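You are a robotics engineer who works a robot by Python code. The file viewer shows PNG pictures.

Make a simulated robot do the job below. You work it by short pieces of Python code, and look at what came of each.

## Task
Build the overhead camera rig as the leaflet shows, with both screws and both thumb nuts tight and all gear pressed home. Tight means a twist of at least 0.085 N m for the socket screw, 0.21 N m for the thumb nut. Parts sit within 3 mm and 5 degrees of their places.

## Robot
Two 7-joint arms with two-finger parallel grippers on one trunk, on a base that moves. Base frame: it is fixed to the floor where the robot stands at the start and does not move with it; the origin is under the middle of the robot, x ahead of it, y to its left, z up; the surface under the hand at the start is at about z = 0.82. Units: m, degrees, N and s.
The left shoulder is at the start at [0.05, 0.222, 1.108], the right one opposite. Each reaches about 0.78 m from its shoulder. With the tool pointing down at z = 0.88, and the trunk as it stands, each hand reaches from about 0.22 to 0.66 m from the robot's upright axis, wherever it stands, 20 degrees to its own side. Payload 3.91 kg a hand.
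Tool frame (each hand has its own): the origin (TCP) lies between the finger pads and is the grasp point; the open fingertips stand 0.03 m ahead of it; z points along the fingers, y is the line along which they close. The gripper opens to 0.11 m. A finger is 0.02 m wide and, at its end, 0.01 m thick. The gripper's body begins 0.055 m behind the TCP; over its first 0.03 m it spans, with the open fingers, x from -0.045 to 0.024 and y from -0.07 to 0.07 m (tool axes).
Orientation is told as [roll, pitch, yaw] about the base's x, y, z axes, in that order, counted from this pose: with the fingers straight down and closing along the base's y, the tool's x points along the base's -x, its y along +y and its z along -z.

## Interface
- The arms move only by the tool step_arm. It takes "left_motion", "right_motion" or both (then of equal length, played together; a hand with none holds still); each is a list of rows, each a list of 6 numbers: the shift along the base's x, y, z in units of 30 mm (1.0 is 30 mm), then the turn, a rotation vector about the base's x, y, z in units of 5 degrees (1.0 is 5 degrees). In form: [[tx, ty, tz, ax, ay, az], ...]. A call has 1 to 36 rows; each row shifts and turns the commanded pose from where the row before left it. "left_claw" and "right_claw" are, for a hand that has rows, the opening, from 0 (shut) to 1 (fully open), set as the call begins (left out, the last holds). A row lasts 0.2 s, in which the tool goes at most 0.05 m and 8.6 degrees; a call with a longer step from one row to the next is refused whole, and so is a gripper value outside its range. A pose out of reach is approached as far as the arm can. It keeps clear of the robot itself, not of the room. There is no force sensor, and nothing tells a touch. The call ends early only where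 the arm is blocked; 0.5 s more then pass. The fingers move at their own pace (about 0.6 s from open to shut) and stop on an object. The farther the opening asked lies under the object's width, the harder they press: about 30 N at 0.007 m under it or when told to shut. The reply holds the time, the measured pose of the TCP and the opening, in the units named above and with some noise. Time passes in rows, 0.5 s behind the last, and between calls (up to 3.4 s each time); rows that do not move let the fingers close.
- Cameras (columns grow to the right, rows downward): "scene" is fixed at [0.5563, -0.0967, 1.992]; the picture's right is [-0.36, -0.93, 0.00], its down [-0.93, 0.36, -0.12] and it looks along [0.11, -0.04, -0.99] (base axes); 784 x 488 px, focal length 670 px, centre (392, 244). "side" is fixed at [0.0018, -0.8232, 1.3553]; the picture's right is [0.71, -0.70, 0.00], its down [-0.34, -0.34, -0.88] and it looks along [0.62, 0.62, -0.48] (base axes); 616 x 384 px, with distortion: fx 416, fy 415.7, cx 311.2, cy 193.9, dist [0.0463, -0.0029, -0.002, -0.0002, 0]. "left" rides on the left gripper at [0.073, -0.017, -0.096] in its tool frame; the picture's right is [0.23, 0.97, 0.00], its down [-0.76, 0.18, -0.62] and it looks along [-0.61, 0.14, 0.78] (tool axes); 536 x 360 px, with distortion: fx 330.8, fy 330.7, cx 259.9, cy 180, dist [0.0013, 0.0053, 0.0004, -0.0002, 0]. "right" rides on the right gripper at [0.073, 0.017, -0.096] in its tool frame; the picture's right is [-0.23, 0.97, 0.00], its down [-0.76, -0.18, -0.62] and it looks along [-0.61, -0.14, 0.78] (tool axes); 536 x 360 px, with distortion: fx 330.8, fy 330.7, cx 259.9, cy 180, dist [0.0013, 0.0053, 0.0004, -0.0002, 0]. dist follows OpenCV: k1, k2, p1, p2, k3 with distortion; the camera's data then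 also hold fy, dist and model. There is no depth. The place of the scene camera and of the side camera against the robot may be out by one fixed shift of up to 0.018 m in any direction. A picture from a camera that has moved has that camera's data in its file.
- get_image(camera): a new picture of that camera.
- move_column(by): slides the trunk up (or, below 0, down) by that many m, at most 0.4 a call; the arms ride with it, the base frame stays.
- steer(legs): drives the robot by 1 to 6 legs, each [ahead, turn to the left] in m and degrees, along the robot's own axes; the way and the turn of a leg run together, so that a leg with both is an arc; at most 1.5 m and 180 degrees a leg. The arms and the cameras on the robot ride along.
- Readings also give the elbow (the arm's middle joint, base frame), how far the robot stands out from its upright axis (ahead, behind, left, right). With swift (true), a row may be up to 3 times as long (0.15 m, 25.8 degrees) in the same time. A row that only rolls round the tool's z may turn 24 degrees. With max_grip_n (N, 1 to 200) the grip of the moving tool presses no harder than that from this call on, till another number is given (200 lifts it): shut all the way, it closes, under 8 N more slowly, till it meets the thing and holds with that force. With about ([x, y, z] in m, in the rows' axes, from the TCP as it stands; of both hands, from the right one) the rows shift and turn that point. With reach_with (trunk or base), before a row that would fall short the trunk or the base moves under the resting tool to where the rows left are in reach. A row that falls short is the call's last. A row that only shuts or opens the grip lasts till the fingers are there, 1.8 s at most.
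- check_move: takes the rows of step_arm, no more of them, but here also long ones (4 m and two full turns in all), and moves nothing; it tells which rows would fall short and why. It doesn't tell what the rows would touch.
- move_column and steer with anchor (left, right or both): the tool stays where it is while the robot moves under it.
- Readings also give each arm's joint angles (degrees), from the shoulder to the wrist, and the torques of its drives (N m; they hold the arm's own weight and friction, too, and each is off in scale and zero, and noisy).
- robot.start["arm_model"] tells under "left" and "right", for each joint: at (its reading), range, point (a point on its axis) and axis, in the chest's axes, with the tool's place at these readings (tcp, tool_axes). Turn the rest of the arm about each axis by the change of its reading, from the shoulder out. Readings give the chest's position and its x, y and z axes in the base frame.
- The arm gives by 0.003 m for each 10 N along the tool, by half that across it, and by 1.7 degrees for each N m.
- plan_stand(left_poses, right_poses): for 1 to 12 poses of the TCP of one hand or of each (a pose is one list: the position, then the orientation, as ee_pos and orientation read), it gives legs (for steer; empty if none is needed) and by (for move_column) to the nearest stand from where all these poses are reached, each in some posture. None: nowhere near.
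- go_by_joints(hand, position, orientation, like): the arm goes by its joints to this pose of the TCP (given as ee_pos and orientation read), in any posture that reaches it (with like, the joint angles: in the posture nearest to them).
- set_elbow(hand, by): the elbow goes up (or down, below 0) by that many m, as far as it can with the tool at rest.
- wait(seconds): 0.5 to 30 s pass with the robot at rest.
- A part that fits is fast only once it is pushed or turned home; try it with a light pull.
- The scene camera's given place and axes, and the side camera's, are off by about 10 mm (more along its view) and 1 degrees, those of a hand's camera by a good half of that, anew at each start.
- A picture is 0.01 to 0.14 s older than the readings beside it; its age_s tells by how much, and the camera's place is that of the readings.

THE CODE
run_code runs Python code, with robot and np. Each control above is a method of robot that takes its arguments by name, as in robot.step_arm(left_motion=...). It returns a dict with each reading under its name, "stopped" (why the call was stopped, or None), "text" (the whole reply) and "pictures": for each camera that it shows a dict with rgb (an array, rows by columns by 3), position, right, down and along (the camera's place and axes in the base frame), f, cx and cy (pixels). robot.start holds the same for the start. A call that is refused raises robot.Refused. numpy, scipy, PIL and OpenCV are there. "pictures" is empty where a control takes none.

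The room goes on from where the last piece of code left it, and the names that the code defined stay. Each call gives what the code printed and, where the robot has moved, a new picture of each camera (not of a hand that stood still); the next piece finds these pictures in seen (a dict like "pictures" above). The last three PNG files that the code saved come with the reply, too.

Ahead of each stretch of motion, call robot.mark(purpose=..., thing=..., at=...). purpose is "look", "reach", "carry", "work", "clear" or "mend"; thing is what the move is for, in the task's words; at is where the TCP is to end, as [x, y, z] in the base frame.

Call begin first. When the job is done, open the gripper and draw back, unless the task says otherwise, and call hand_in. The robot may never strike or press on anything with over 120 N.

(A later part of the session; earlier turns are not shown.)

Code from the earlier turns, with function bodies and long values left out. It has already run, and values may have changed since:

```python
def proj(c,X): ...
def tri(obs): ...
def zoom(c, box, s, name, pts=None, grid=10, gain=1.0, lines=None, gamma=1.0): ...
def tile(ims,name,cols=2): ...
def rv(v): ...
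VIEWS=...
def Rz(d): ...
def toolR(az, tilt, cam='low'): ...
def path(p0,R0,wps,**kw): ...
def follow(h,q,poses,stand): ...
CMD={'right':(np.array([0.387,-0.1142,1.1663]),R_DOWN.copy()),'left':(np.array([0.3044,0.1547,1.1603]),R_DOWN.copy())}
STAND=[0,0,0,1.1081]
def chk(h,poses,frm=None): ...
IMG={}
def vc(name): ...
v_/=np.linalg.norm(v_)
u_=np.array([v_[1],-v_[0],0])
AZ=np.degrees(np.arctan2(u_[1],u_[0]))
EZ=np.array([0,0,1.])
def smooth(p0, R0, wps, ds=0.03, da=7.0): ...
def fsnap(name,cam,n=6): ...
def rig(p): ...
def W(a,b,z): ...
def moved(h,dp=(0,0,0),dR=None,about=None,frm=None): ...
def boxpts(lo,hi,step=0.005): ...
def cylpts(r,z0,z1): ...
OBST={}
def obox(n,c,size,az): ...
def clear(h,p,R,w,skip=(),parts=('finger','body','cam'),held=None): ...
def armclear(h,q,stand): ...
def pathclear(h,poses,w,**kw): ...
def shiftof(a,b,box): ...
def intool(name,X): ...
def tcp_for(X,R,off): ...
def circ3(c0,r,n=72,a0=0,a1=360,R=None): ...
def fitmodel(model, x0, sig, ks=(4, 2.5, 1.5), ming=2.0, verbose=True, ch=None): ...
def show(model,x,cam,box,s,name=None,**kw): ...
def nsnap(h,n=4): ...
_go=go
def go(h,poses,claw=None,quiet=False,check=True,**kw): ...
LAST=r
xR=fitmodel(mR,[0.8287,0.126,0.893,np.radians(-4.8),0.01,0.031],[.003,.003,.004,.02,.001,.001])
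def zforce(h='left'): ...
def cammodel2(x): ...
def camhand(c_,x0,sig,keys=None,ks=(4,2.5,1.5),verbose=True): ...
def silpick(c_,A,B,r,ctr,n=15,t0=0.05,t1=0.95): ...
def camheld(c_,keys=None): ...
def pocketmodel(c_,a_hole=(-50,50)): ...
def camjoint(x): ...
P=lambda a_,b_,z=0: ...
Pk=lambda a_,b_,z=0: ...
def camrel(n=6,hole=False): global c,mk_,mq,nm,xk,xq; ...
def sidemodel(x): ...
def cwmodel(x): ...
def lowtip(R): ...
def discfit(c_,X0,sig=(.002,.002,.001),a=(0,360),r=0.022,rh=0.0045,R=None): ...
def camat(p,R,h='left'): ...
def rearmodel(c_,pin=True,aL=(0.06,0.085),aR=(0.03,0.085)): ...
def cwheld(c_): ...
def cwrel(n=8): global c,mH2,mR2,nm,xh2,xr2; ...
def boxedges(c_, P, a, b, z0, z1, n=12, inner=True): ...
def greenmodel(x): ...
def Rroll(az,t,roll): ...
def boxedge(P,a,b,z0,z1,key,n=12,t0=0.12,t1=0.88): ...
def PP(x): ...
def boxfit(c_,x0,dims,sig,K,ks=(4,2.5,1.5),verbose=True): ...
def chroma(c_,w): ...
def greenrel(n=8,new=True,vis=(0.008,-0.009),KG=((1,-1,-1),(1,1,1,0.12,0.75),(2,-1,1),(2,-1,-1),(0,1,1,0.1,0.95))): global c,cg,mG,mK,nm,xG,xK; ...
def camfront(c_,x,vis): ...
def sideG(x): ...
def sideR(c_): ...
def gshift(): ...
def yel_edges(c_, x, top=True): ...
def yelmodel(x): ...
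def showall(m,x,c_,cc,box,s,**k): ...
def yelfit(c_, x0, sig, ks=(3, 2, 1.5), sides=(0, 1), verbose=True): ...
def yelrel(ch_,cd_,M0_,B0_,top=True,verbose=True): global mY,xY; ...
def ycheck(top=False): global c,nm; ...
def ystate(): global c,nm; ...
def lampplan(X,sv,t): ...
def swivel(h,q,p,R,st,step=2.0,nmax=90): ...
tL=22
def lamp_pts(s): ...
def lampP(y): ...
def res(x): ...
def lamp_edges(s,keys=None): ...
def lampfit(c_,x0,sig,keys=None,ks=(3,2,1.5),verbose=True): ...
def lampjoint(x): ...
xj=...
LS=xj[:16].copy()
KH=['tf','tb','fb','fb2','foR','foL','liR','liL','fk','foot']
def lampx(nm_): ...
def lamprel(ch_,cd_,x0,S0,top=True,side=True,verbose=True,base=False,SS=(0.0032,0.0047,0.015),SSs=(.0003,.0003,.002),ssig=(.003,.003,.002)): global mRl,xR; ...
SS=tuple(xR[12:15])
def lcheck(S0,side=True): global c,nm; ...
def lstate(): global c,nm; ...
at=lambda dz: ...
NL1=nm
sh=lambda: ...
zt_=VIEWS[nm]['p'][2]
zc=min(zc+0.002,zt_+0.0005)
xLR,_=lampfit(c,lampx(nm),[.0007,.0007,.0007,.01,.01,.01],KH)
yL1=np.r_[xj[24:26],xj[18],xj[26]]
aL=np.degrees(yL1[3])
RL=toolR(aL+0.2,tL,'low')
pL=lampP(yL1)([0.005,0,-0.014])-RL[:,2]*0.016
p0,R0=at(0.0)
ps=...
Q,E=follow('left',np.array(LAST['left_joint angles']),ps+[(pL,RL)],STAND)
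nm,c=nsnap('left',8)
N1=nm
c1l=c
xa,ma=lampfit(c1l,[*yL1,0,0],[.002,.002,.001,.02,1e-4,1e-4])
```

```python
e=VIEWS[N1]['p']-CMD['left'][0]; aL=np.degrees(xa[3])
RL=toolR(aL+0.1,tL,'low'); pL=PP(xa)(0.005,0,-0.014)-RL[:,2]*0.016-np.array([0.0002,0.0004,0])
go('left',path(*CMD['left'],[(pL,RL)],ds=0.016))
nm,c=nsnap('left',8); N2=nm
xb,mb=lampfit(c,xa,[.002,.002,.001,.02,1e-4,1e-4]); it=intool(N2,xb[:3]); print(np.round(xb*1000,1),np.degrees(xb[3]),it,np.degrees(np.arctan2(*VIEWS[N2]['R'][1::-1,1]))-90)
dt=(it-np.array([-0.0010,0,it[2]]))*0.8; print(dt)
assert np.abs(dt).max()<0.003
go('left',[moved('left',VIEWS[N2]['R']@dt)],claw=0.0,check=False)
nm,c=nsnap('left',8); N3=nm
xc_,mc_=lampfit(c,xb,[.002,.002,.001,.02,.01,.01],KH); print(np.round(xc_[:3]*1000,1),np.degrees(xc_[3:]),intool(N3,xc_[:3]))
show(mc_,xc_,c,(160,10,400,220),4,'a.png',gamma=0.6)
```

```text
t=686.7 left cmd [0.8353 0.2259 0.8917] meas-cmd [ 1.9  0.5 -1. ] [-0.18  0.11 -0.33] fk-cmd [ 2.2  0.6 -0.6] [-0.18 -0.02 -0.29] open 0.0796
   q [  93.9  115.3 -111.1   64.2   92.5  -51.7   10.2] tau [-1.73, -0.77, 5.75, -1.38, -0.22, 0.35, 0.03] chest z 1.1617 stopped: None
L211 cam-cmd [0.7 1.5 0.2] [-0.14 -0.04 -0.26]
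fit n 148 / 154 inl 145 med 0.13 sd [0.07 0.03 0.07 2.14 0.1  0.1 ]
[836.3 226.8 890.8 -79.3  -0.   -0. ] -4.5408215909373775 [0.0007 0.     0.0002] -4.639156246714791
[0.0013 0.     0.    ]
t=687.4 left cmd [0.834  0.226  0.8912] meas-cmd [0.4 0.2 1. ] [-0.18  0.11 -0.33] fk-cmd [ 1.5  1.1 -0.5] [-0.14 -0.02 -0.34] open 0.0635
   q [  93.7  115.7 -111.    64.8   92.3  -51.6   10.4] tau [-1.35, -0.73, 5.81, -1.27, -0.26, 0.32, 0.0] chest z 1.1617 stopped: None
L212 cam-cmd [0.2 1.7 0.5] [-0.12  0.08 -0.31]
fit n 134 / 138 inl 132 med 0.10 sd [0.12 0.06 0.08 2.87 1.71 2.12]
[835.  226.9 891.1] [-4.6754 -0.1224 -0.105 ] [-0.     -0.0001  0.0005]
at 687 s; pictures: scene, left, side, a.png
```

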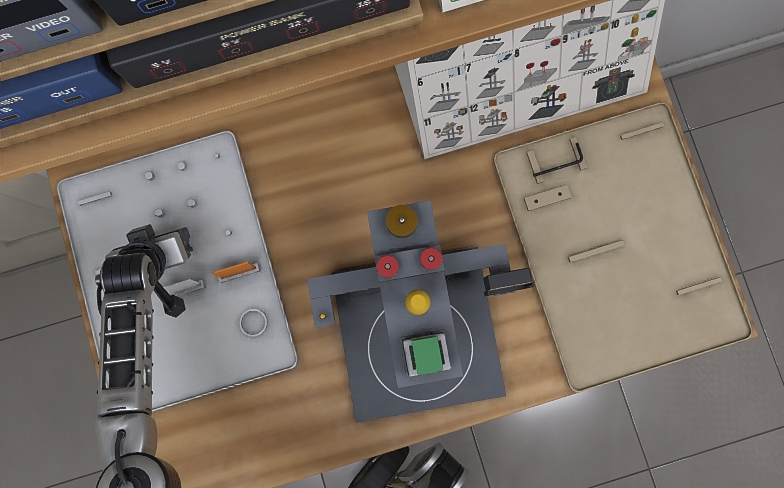

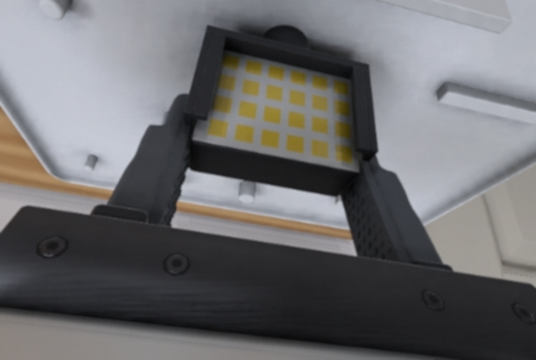

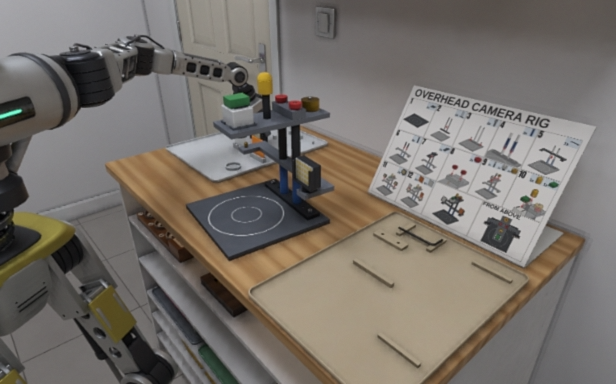

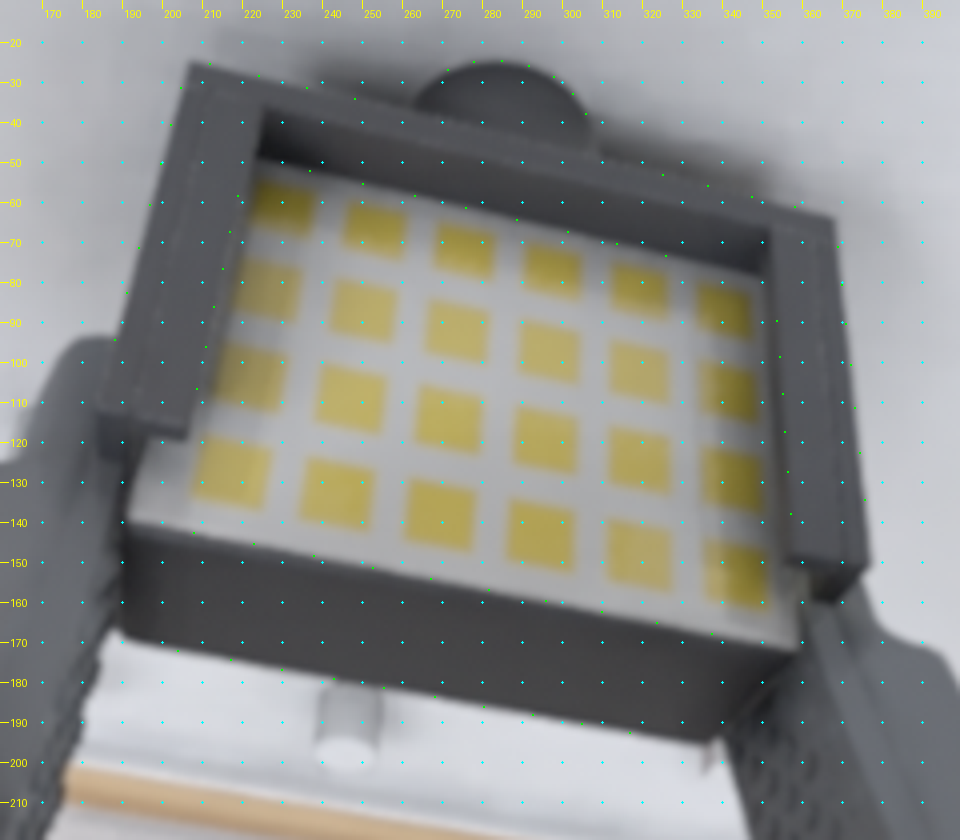

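```python
del OBST['lamp1']
V=VIEWS[N3]; Lt=intool(N3,xc_[:3]); LR=V['R'].T@Rz(np.degrees(xc_[3]))
heldL=np.vstack([boxpts([-.0183,-.0346,-.0505],[.0105,.0346,0]),cylpts(0.0115,-0.0665,-0.05)+[-0.004,0,0]])@LR.T+Lt
Ft=Lt+LR@np.array([LS[12],0,-LS[14]])
RL2=Rz(-11.4)@rv(np.array([0,1,0])*np.radians(0.15))@LR.T; StL=W(-0.0465,0.144,0.124); pH=tcp_for(StL+EZ*0.018,RL2,Ft)-np.array([0.0005,0.001,0])
p0,R0=CMD['left']
ps=smooth(p0,R0,[(p0+EZ*0.03,R0),(p0+EZ*0.095,R0),(np.r_[(p0*0.55+pH*0.45)[:2],pH[2]+0.01],toolR(-8,tL,'low')),(pH+EZ*0.008+v_*0.03,RL2),(pH,RL2)])
pc_=pathclear('left',ps[1:-2],0.064,held=heldL); ok=chk('left',ps+[(pH-EZ*0.042,RL2)]); print(len(ps),pc_,ok)
Q,E=follow('left',np.array(LAST['left_joint angles']),ps+[(pH-EZ*0.036,RL2)],STAND); ac=min(armclear('left',q,STAND) for q in Q); print(Q[-1].round(),E.max(),ac)
assert ok and pc_[0][0]>0.012 and ac[0]>0.03
robot.mark(purpose='carry',thing='left lamp',at=list(pH-EZ*0.034))
go('left',[(p0+EZ*0.008,R0)]+ps)
nm,c=nsnap('left',8); N4=nm; c4l=c; cd4=fsnap('S11d','side',12); V=VIEWS[N4]; Fw=V['p']+V['R']@Ft
zoom(c,(180,0,400,120),5,'b.png',grid=10,gamma=0.6,pts=proj(c,[Fw,StL]))
zoom(cd4,(215,105,285,165),11,'c.png',grid=10,gamma=0.6,pts=proj(cd4,[Fw,StL]))
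D=lamprel(c4l,cd4,lampx(N4),StL,side=False,SS=SS,SSs=(1e-4,1e-4,3e-4),ssig=(.002,.002,.0005))
```

```text
14 ((0.0478, 'held', 'studL'), 10) True
[ 70. 124. -75. 133.  77. -73.  68.] 4.704919515640246e-05 (0.0911, 'fore', 'beaconOn')
t=691.0 left cmd [0.623  0.0098 1.0403] meas-cmd [0.  1.6 0.2] [-0.01 -0.3  -0.14] fk-cmd [0.9 1.6 0.4] [ 0.01 -0.19 -0.1 ] open 0.0635
   q [ 83.2 122.6 -74.5 132.6  79.6 -84.9  64.2] tau [0.12, 0.31, 5.99, -2.0, -0.41, 0.23, -0.07] chest z 1.1679 stopped: None
L213 cam-cmd [-0.2  3.  -0.2] [-0.02 -0.23 -0.11]
fit n 166 / 170 inl 165 med 0.12 sd [0.12 0.05 0.09 2.71 1.92 2.23 0.37 0.08 0.5  1.5  1.5  1.5  0.09 0.07 0.3 ]
stud [-48.06 144.65 123.99] D [ 1.67  0.2  18.22] ang [-11.62  -0.43  -0.1 ] side [ 0.  0. -0.] [ 3.16  4.67 15.69]
at 691 s; pictures: scene, left, side, b.png, c.png, a.png
```

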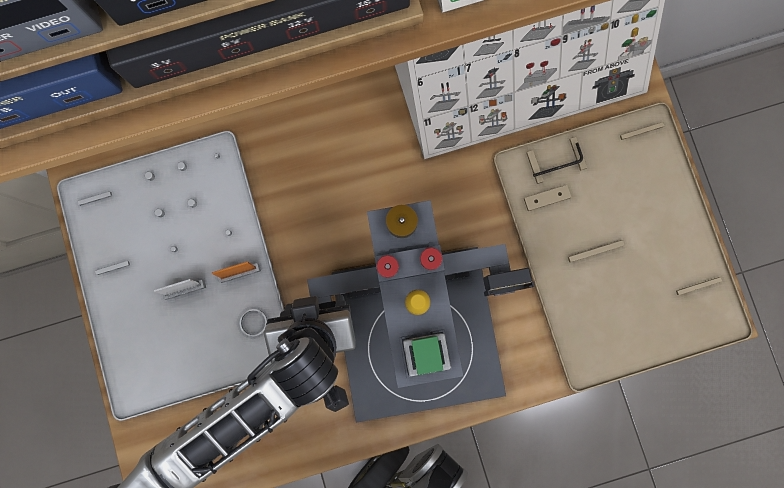

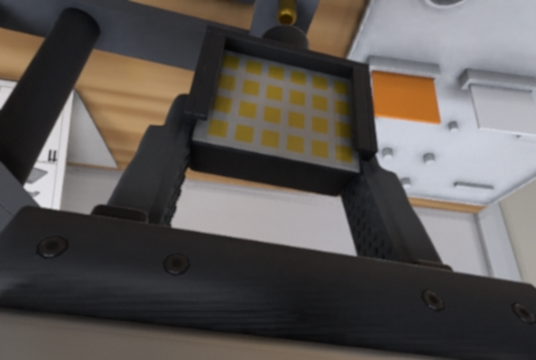

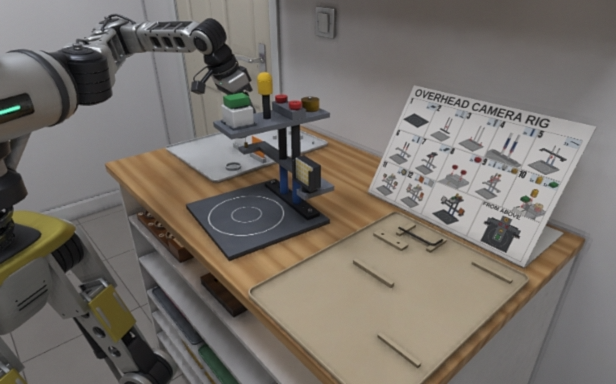

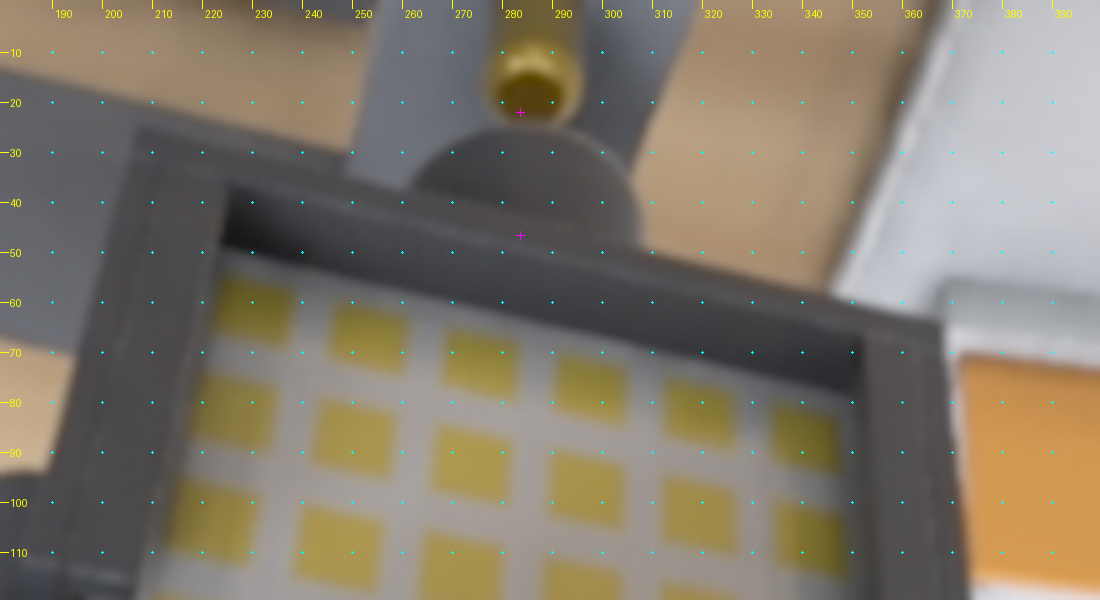

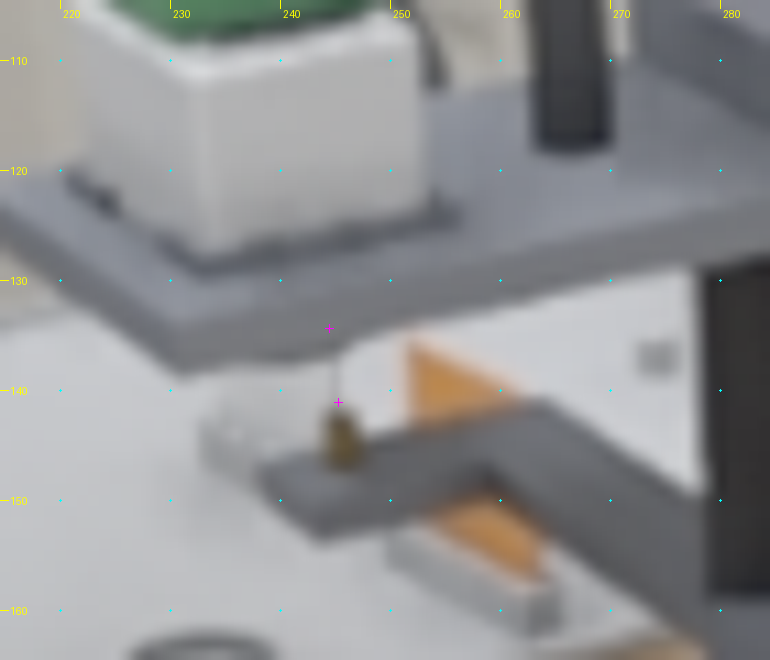

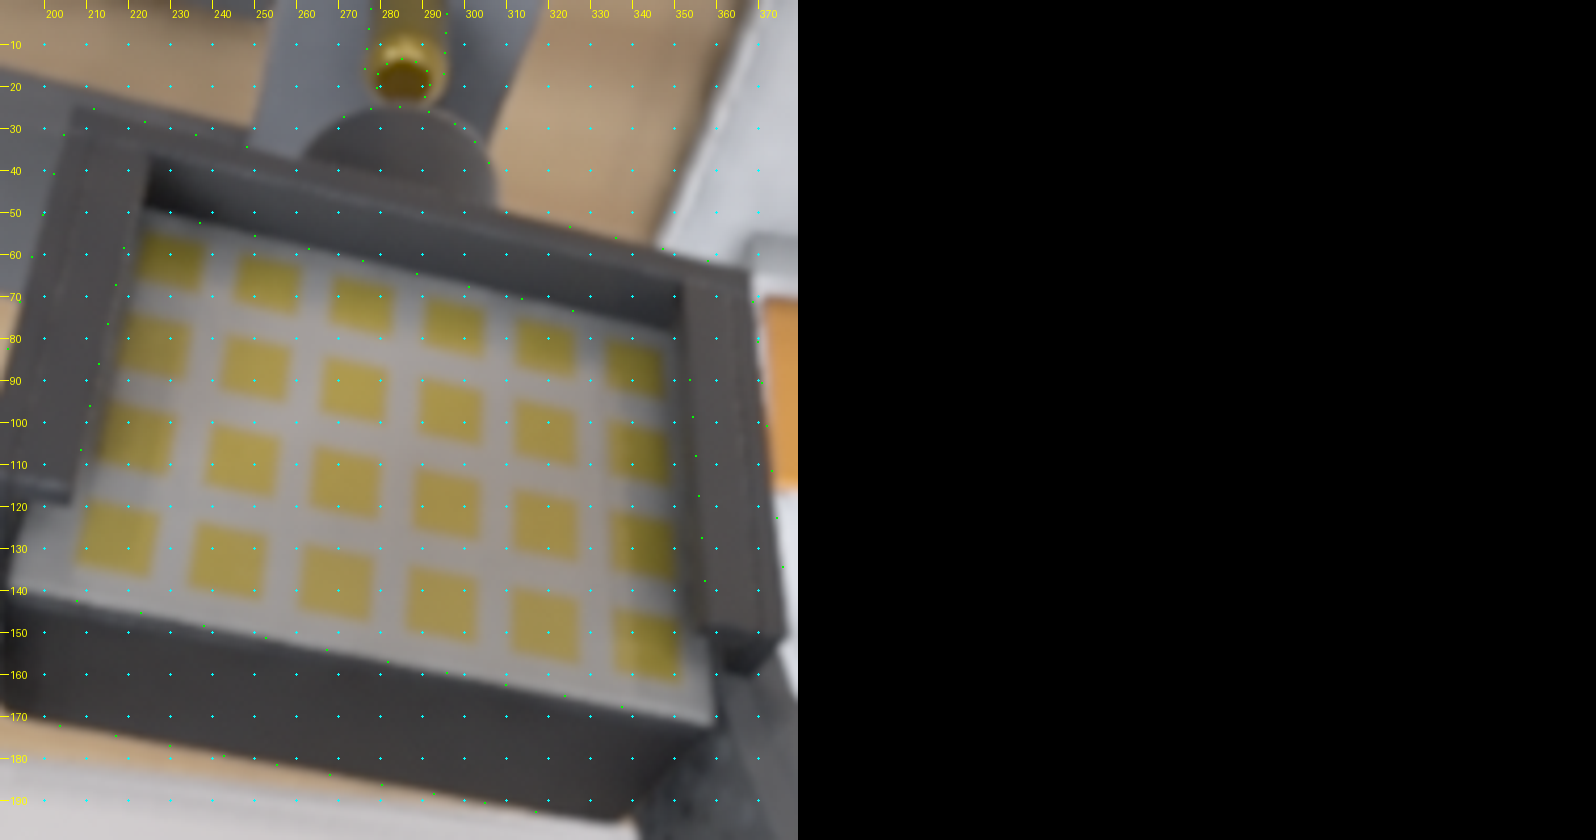

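```python
SL=xR[6:9].copy(); Fw=PP(xR)(LS[12],0,-LS[14])
p1,R1_=moved('left',-u_*0.0009,rv(v_*np.radians(0.25)),about=Fw)
go('left',[(p1-EZ*z,R1_) for z in(0.005,0.011,0.015)],check=False,quiet=True)
D=lcheck(SL,side=False); F0=zforce(); NL0=nm
cdx=fsnap('Sl','side',12); Fw=PP(xR)(LS[12],0,-LS[14])
zoom(cdx,(228,128,268,158),22,'b.png',grid=10,gamma=0.6,lines=[proj(cdx,circ3(Fw,LS[13],30)),proj(cdx,circ3(xR[6:9]-EZ*0.0157,0.0047,20))])
```

```text
L214 cam-cmd [0.4 2.9 0.5] [ 0.16 -0.   -0.18]
fit n 155 / 166 inl 153 med 0.10 sd [0.11 0.06 0.08 2.7  1.97 2.36 0.54 0.09 0.73 1.5  1.5  1.5  0.1  0.08 0.3 ]
stud [-46.89 144.84 124.12] D [-0.05 -0.08  3.59] ang [-11.63   0.07   0.02] side [-0. -0. -0.] [ 3.12  4.68 15.66]
zerr 0.7 F [ 1.8  1.9 13.2]
at 692 s; pictures: scene, left, side, a.png, b.png
```

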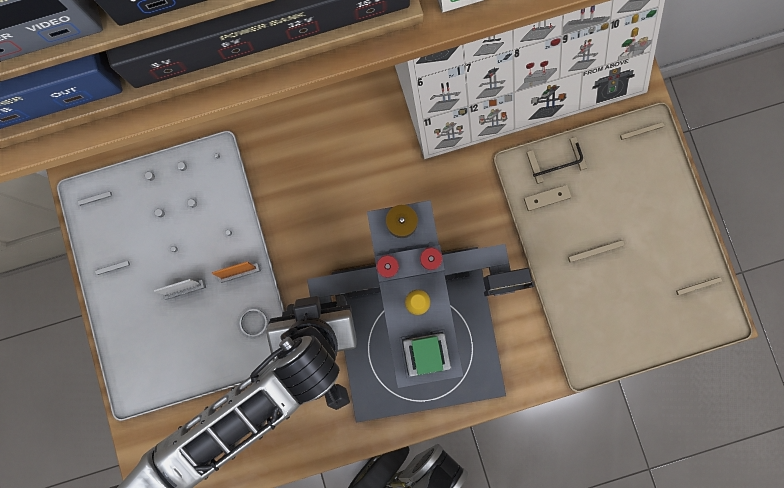

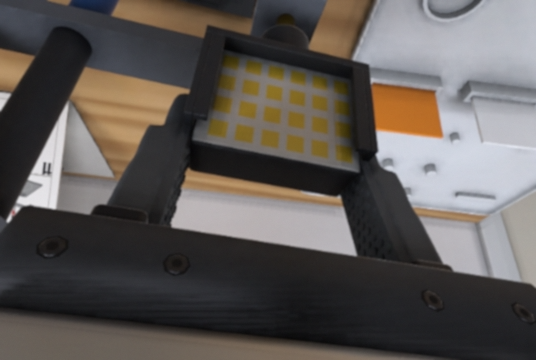

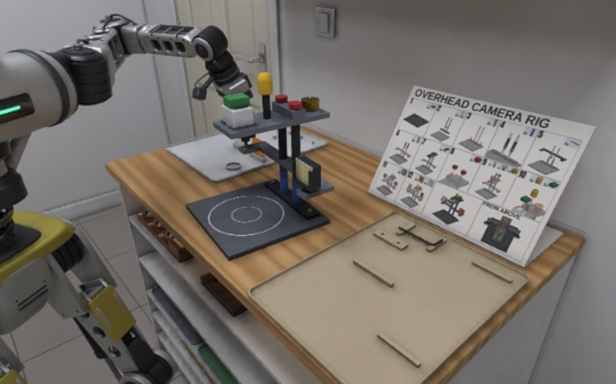

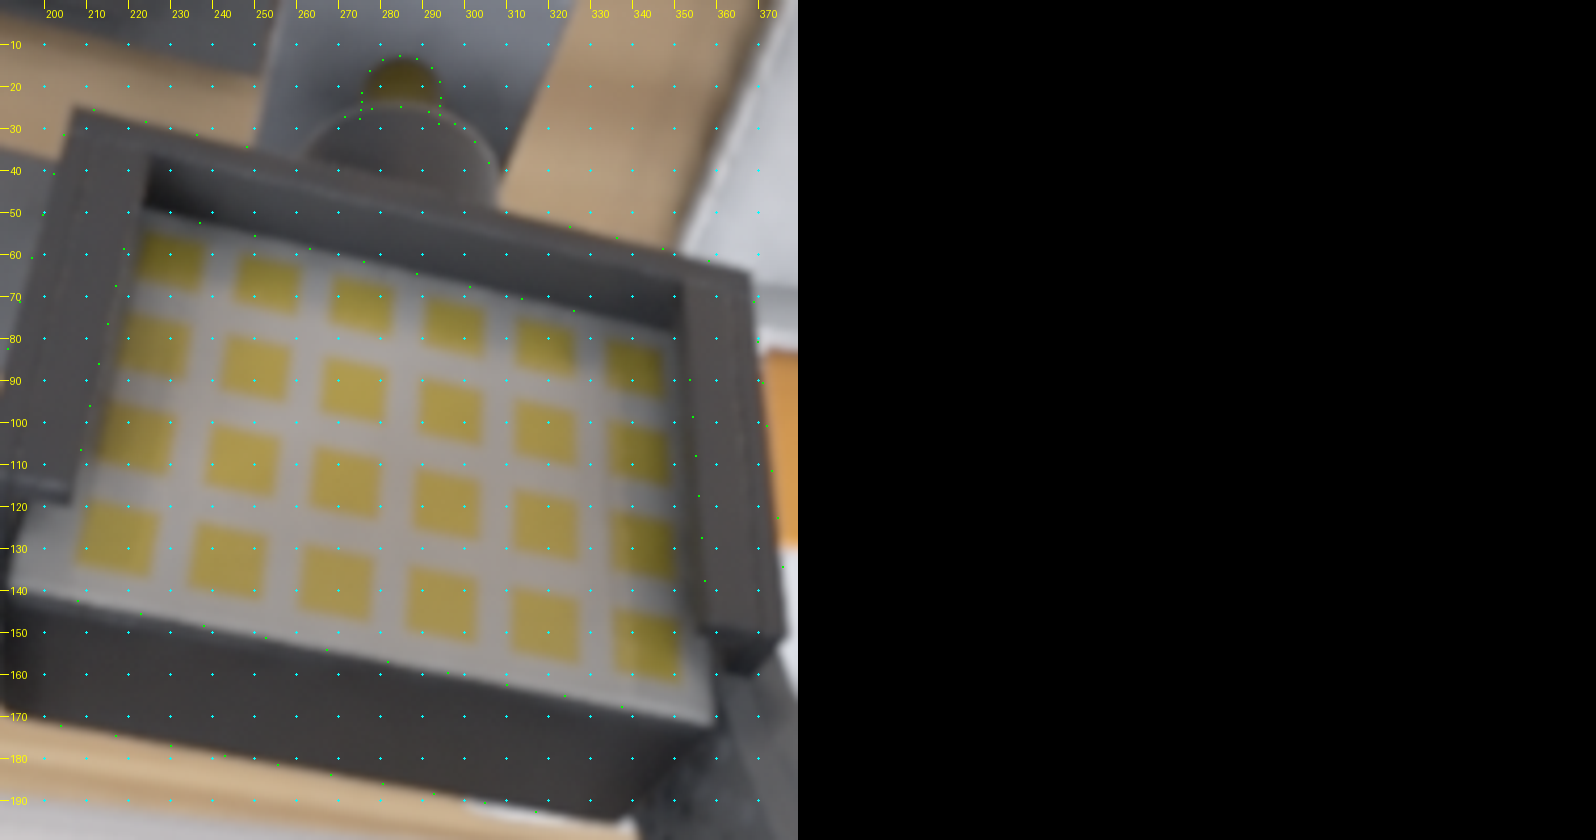

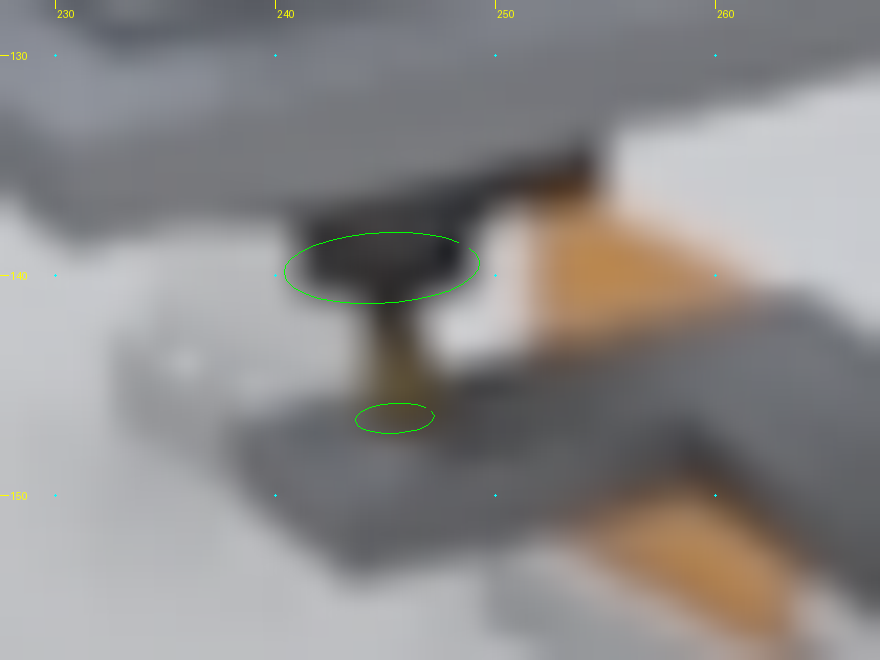

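```python
p0,R0=CMD['left']; D0=D[2]
go('left',[(p0-EZ*z,R0) for z in(0.003,0.007,0.011)],check=False,quiet=True); ze=lstate()
assert ze<0.002
zc=p0[2]-D0-0.0158+0.0005
at=lambda dz:(np.r_[p0[:2],zc+dz],R0)
robot.mark(purpose='work',thing='left lamp: press home',at=list(at(0)[0]))
_go('left',[at(0.003),at(-0.001),at(-0.0045),at(-0.007)],None,True); ze=lstate(); NL1=nm
sh=lambda:print('bar',shiftof(IMG[NL1],IMG[nm],(248,2,332,24)).round(2),shiftof(IMG[NL1],IMG[nm],(40,35,170,110)).round(2))
zc=VIEWS[nm]['p'][2]+0.0003
_go('left',[at(-0.002),at(0.0025)],None,True); ze=lstate(); sh()
zoom(c,(20,0,400,200),3.5,'a.png',gamma=0.6)
```

```text
L215 cam-cmd [ 0.7  2.1 -0.9] [ 0.21 -0.03 -0.25]
depth 8.6 zerr -0.5 dF [-1.3  1.   0.6] slip [-0.06 -0.01]
L216 cam-cmd [-0.3  1.6  6.7] [-0.05 -0.5  -0.21]
depth 16.5 zerr 6.5 dF [ -0.5  -3.8 -14.8] slip [0.01 0.07]
L217 cam-cmd [-0.7  1.1 -1.9] [ 0.1  -0.35 -0.24]
depth 16.2 zerr -2.5 dF [-2.  -0.3  4.7] slip [-0.06  0.03]
bar [0.02 0.01] [ 0.08 -0.11]
at 695 s; pictures: scene, left, side, a.png
```

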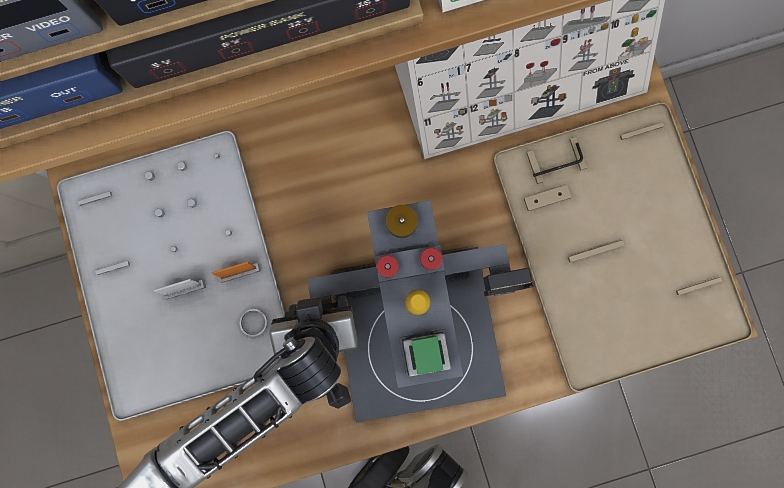

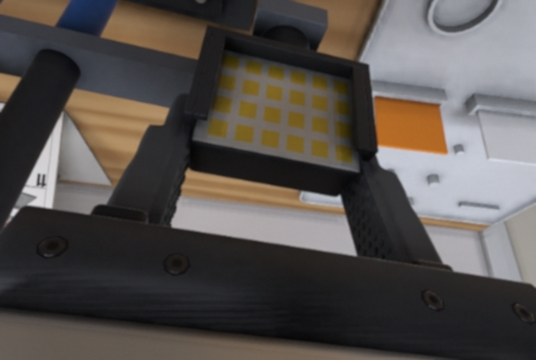

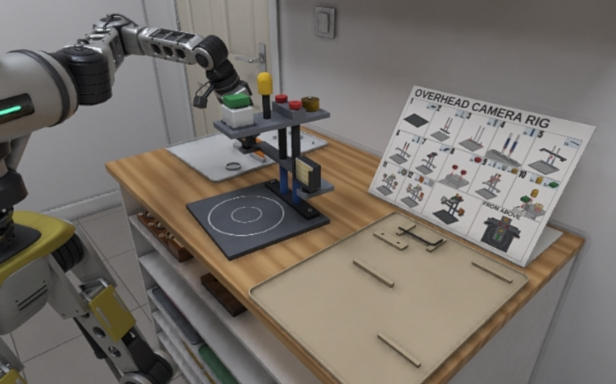

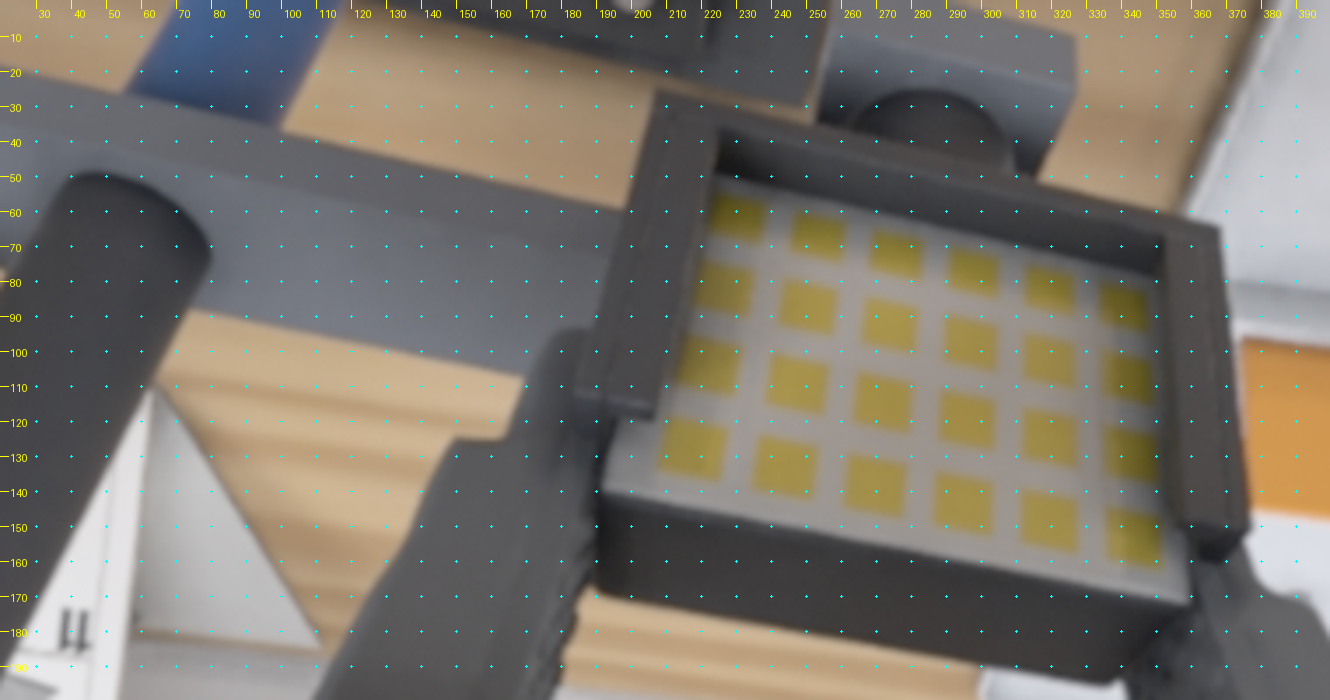

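```python
xLL,_=lampfit(c,lampx(nm),[.0007,.0007,.0007,.01,.01,.01],KH); print(rig(xLL[:3]),np.degrees(xLL[3:]))
obox('lampL',PP(xLL)(-0.004,0,-0.033),(0.029,0.0692,0.066),AZ)
cs=fsnap('S12a','scene',12)
tile([zoom(vc('L213'),(360,50,536,145),4.5,None),zoom(vc('L202'),(360,0,536,95),4.5,None),zoom(vc('L73'),(60,165,300,260),3.3,None),zoom(vc('L89'),(170,40,346,135),4.5,None),zoom(cs,(145,255,265,305),6.6,None),zoom(vc('L189'),(40,120,280,240),3.3,None)],'a.png',2)
```

```text
fit n 133 / 138 inl 132 med 0.13 sd [0.12 0.06 0.09 2.88 1.87 2.24]
[-43.21 143.87 174.39] [-11.7724  -0.1248  -0.1847]
at 695 s; pictures: a.png
```

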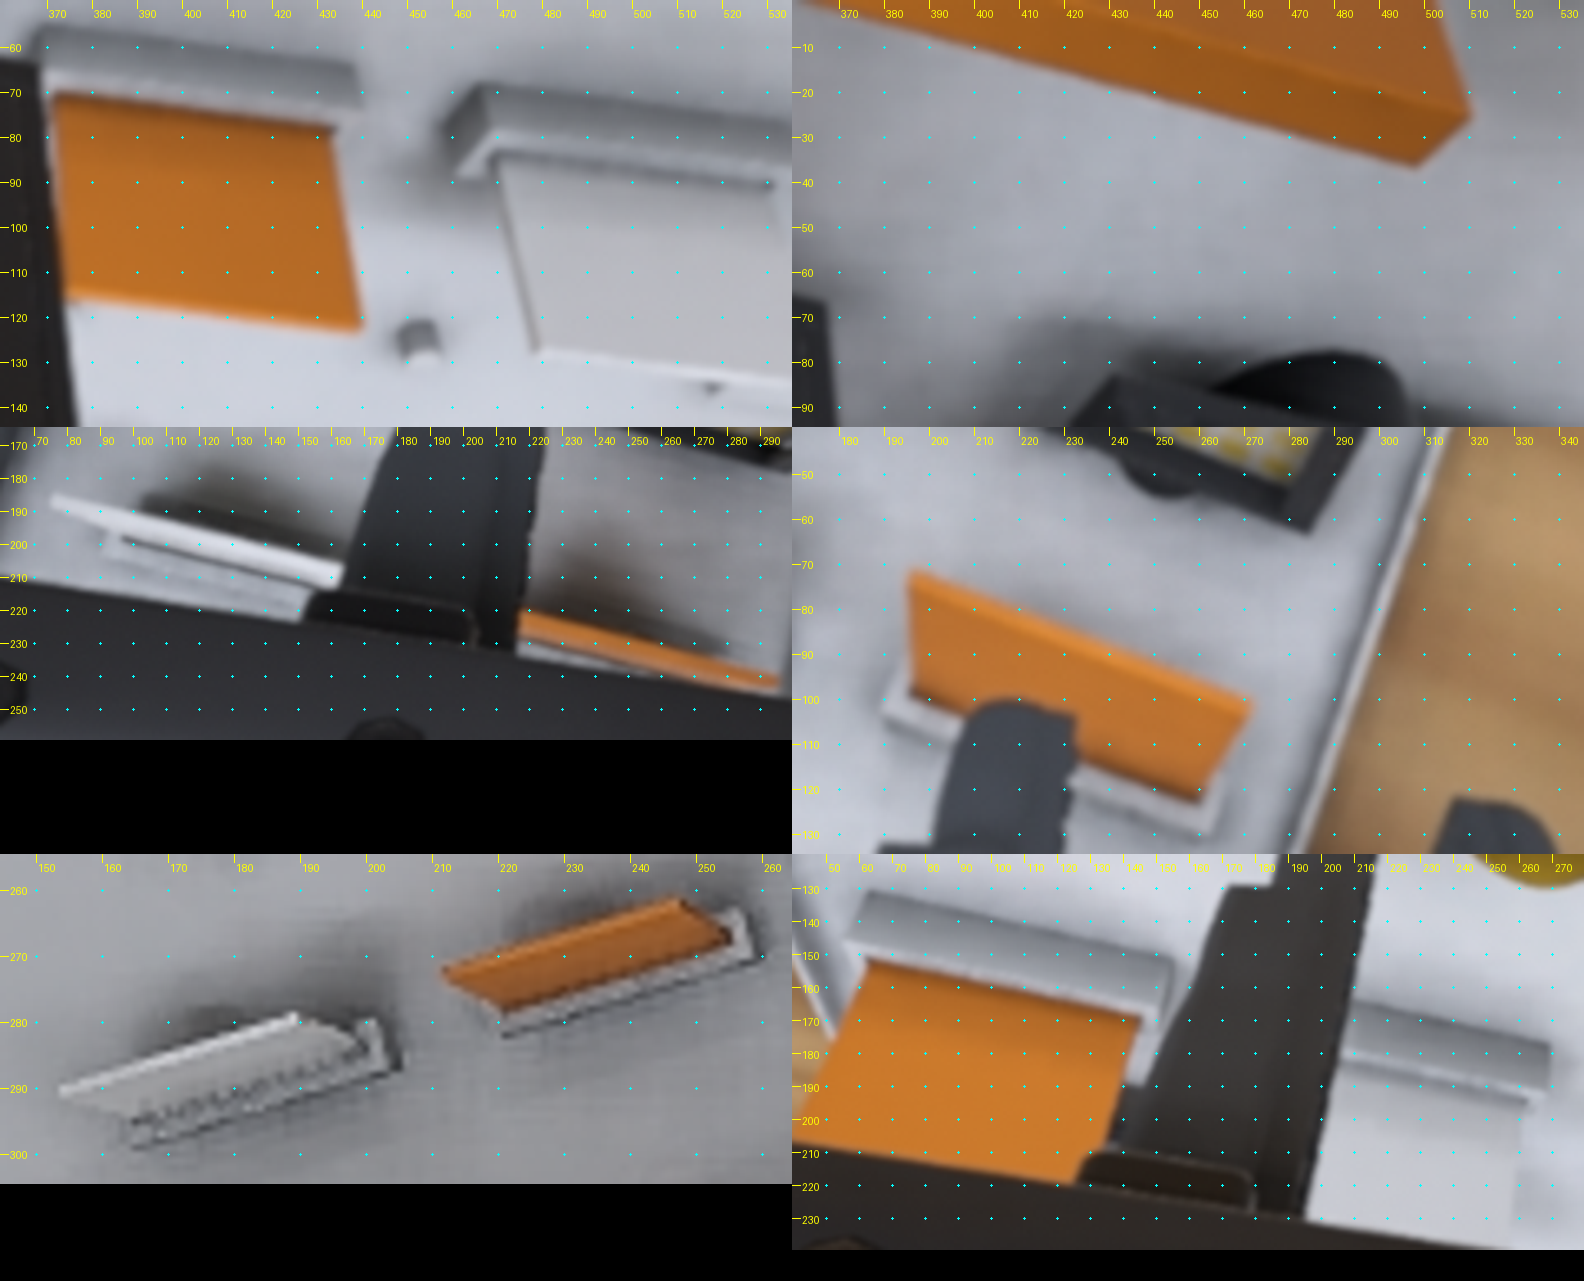

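```python
Xo,e1=tri([(vc('L202'),(510.5,25)),(vc('L213'),(440,121.5)),(vc('L89'),(195,73)),(cs,(211.5,273))]); Xo2,e2=tri([(vc('L213'),(373.5,114.3)),(vc('L89'),(271,102.5)),(cs,(248.3,263))]); print(Xo,e1,Xo2,e2)
OV={k:vc(k) for k in['L202','L213','L89','L189']}; OV['S']=cs; OC={k:chroma(v,[1,0,-1]) for k,v in OV.items()}
OE={'L202':[((1,1,1,0.55,0.97),0),((1,-1,1,0.75,0.97),1),((0,1,1,.2,.8),0),((2,-1,1,0.93,0.99),0)],'L213':[((1,1,1),0),((2,-1,1,0.3,0.9),0)],'L89':[((1,1,1),0),((2,-1,1,.3,.9),0),((2,-1,-1,.3,.9),0),((1,-1,1),1)],'L189':[((2,-1,-1,0.22,0.5),0),((2,-1,1,0.22,0.45),0)],'S':[((1,1,1),0),((2,-1,1,.3,.9),0)]}
def ormodel(x):
    out=[]
    for i,(k,L) in enumerate(OE.items()):
        y=x[:6].copy(); y[:3]+=x[8+3*i:11+3*i]
        out+=[((OV if g else OC)[k],boxedge(PP(y),x[6],x[7],-0.066,0,e[:3],12,*e[3:]),0) for e,g in L]
    return out
Xm=(Xo+Xo2)/2+[0.0015,0,0]
xo=fitmodel(ormodel,[*Xm,np.radians(-4.5),0,0,0.0015,0.031]+[0]*15,[.002,.002,.002,.02,.03,.002,.0007,.001]+[.0006]*15,ks=(4,2.5,1.5),ming=1.2); print(np.round(xo*1000,1),np.degrees(xo[3:6]))
tile([showall(ormodel,xo,OV[k],OC[k],b,s) for k,b,s in[('L202',(360,0,536,95),4.5),('L213',(360,50,536,145),4.5),('L89',(170,40,346,135),4.5),('S',(145,250,265,305),6.6)]],'a.png',2)
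Xw1,e1=tri([(vc('L213'),(478.5,127)),(cs,(189.5,279.3))]); Xw2,e2=tri([(vc('L73'),(75,186.3)),(cs,(153.7,290.5))]); print(Xw1,e1,Xw2,e2)
```

```text
[0.7554 0.164  0.8917] [array([-6.2,  3.5]), array([-0.3,  0. ]), array([-0.6, -0.4]), array([0.1, 0.7])] [0.7496 0.1011 0.8937] [array([ 0.3, -0.3]), array([0.9, 0.4]), array([-0.4, -0.1])]
fit n 124 / 168 inl 121 med 0.07 sd [ 0.75  0.43  1.13  4.67 12.    1.91  0.08  0.15  0.59  0.6   0.6   1.11  0.85  0.68  0.64  0.43  0.64  0.65  0.54  0.6   0.73  0.75  0.62]
[755.5 132.3 893.1 -77.9  66.7  -0.1   0.   31.5   0.1  -0.1  -0.   -0.5   1.7  -0.2  -1.4  -0.1   0.2   0.2  -0.2  -0.    0.5   2.6   0.1] [-4.4621  3.824  -0.0031]
[0.7603 0.202  0.8907] [array([-0.5,  0.1]), array([-0.2,  0.2])] [0.7635 0.2609 0.8992] [array([0.4, 0.2]), array([-0.2,  0. ])]
at 695 s; pictures: a.png
```

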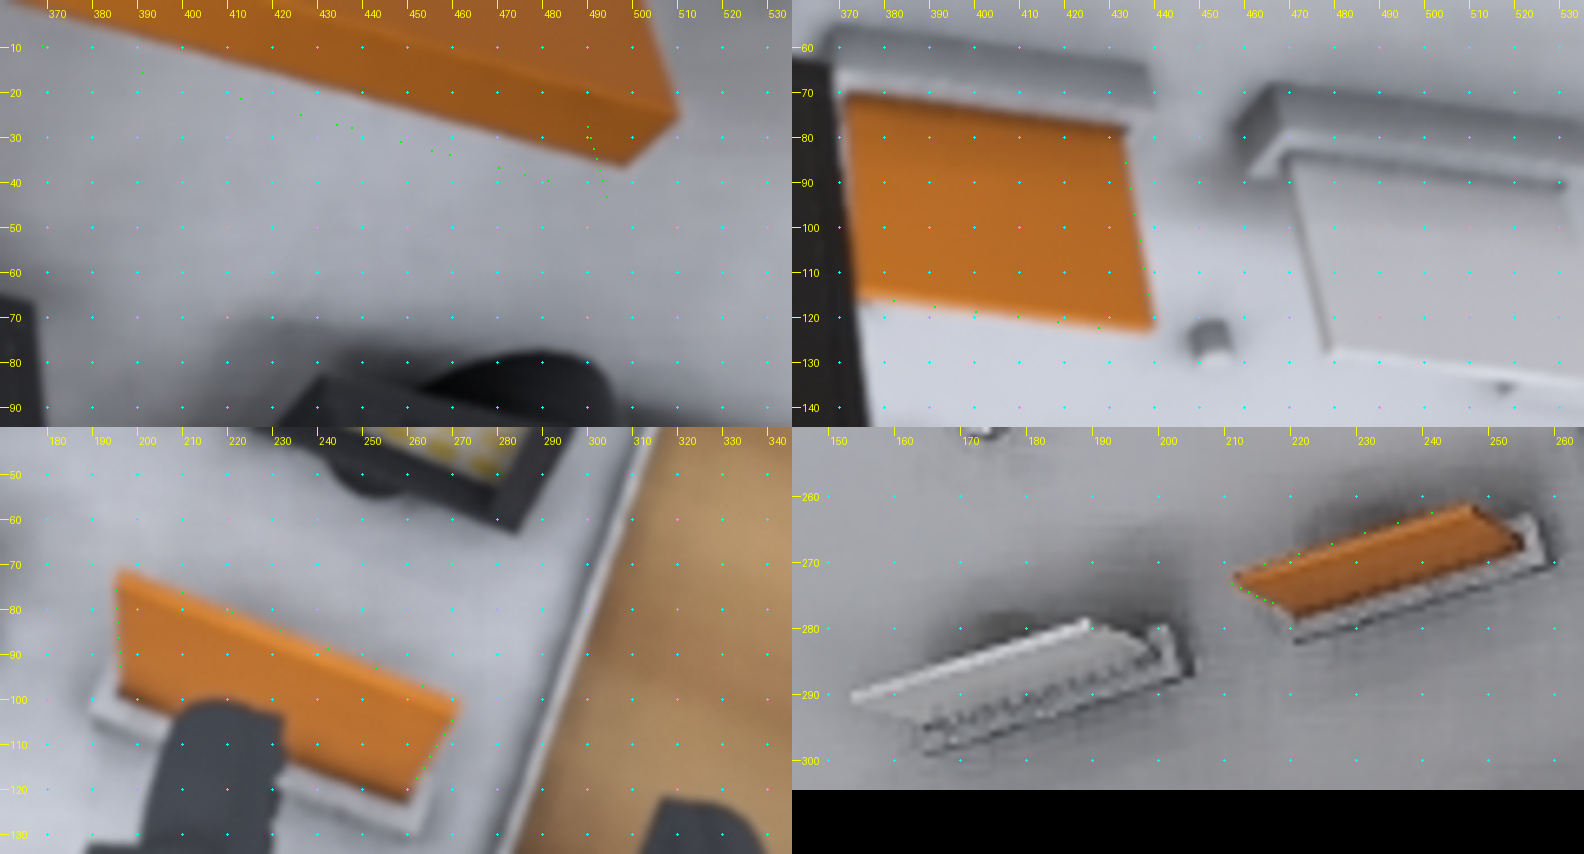

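```python
XO=np.array([0.7540,0.1325,0.893]); XWf=np.array([0.7620,0.2318,0.893]); AT=-4.5
obox('orange',XO-EZ*0.035,(0.004,0.063,0.07),AT); obox('white',XWf-EZ*0.035,(0.004,0.063,0.07),AT)
def slot(xl_): return PP(xl_)(-0.0138,0,0)
RF=toolR(90+AT,0,'up'); RS=toolR(90-11.7,0,'up'); p0,R0=at(0)
pO=XO+EZ*0.016; pWh=XWf+EZ*0.016; pSR=slot(xLR)+EZ*(0.022+0.016); pSL=slot(xLL)+EZ*(0.022+0.016)
ps=smooth(p0,R0,[(p0-R0[:,2]*0.025,R0),(p0-R0[:,2]*0.05+v_*0.004,R0),(p0+EZ*0.06+v_*0.07+u_*0.02,Rroll(-8,15,180-25)),(pO+EZ*0.10-u_*0.015,Rroll(-5,3,180-80)),(pO+EZ*0.045,RF)],da=8)
Q,E=follow('left',np.array(LAST['left_joint angles']),ps+[(pO,RF)],STAND); print(len(ps),pathclear('left',ps[3:],0.08),Q[-1].round(),E.max(),min(armclear('left',q,STAND) for q in Q),chk('left',ps+[(pO,RF)]))
heldF=boxpts([-.031,-.0015,0.016],[.031,.0015,0.085])
psb=smooth(pO,RF,[(pO+EZ*0.04,RF),(W(-0.02,0.22,0.27),RF),(W(-0.125,0.08,0.40),RS),(W(-0.135,-0.05,0.40),RS),(W(-0.085,-0.148,0.34),RS),(pSR+EZ*0.07,RS),(pSR+EZ*0.052,RS)])
Q2,E2=follow('left',Q[-1],psb+[(pSR+EZ*0.03,RS),(pSR,RS)],STAND); print(len(psb),pathclear('left',psb[2:-1],0.003,held=heldF,skip=('orange',)),Q2[-1].round(),E2.max(),min(armclear('left',q,STAND) for q in Q2),clear('left',pSR,RS,0.02,skip=('lampR',)))
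Q3,E3=follow('left',Q[-1],smooth(pO,RF,[(pWh+EZ*0.05,RF),(pWh,RF),(pWh+EZ*0.1,RF),(pSL+EZ*0.06,RS),(pSL,RS)]),STAND); print(Q3[-1].round(),E3.max(),min(armclear('left',q,STAND) for q in Q3),clear('left',pSL,RS,0.02,skip=('lampL',)))
```

```text
14 ((0.0236, 'finger', 'lampL'), 1) [ 65. 111. -91.  79. 104. -68. -64.] 5.763877351396549e-05 (0.1019, 'fore', 'beaconOn') True
27 ((0.0207, 'held', 'lampL'), 5) [-45. 130.  39.  95. 117. -76.  -8.] 0.0001398304519053257 (0.0536, 'fore', 'beaconOn') (0.0143, 'cam', 'beaconOn')
[ 49. 124. -53. 119. 110. -81. -36.] 3.969362810605808e-05 (0.0727, 'fore', 'shelf') (0.0591, 'body', 'headblock')
at 695 s; pictures: scene, side
```

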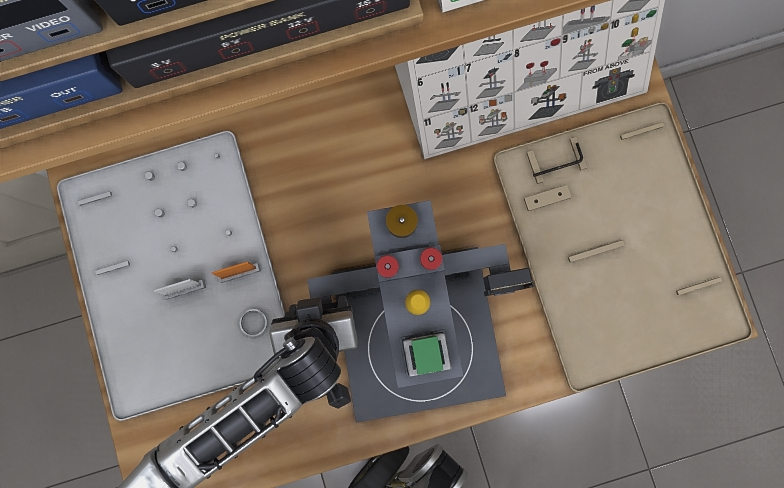

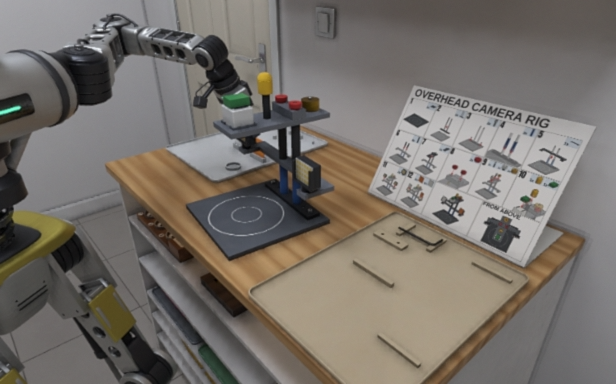

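```python
tF=12; RF=toolR(90+AT,tF,'up'); RS=toolR(90-11.7,tF,'up'); offF=lambda R:-EZ*0.0125-R[:,2]*0.030
pO=XO+offF(RF); print(clear('left',slot(xLR)+EZ*0.022+offF(RS),RS,0.02,skip=('lampR',)),clear('left',slot(xLL)+EZ*0.022+offF(RS),RS,0.02,skip=('lampL',)))
p0,R0=at(0)
ps=smooth(p0,R0,[(p0-R0[:,2]*0.025,R0),(p0-R0[:,2]*0.05+v_*0.004,R0),(p0+EZ*0.06+v_*0.07+u_*0.02,Rroll(-8,15,180-25)),(pO+EZ*0.10-u_*0.015,Rroll(30,6,180-115)),(pO-RF[:,2]*0.04,RF)],da=8)
Q,E=follow('left',np.array(LAST['left_joint angles']),ps+[(pO,RF)],STAND); pc_=pathclear('left',ps[3:],0.08); ok=chk('left',ps+[(pO,RF)]); ac=min(armclear('left',q,STAND) for q in Q); print(len(ps),pc_,Q[-1].round(),E.max(),ac,ok,Q[:,6].round())
assert ok and pc_[0][0]>0.015 and ac[0]>0.03
robot.mark(purpose='clear',thing='left lamp',at=list(ps[2][0]))
go('left',[at(-0.0003)]*3+ps[:3],claw=0.72,quiet=True,check=False)
robot.mark(purpose='reach',thing='orange filter',at=list(pO))
go('left',ps[3:],claw=0.18)
nm,c=nsnap('left',8); N1=nm; c1f=c
zoom(c,(170,0,390,220),4.5,'a.png',grid=10,pts=proj(c,[XO+Rz(AT)@[0,b*0.031,z] for b in(1,-1) for z in(0,-0.055)]))
```

```text
(0.0513, 'cam', 'beaconOn') (0.0418, 'body', 'headblock')
14 ((0.0234, 'finger', 'lampL'), 1) [ 52. 107. -80.  82.  95. -72. -54.] 5.7221405114308656e-05 (0.0989, 'fore', 'lampL') True [ 66.  62.  49.  34.  21.  10.  -2. -12. -22. -32. -41. -48. -51. -53. -54.]
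t=699.2 left cmd [0.7529 0.118  0.949 ] meas-cmd [ 0.7 -0.1  0.5] [ 0.12  0.28 -0.44] fk-cmd [ 1.3  0.7 -0.5] [ 0.06  0.39 -0.35] open 0.02
   q [ 71.  108.  -83.7  83.1  87.6 -86.3 -54.2] tau [1.7, 3.83, 5.85, -1.73, -0.2, -0.2, -0.06] chest z 1.1608 stopped: None
L218 cam-cmd [ 0.4  0.7 -0.5] [ 0.11  0.28 -0.42]
at 699 s; pictures: scene, left, side, a.png
```

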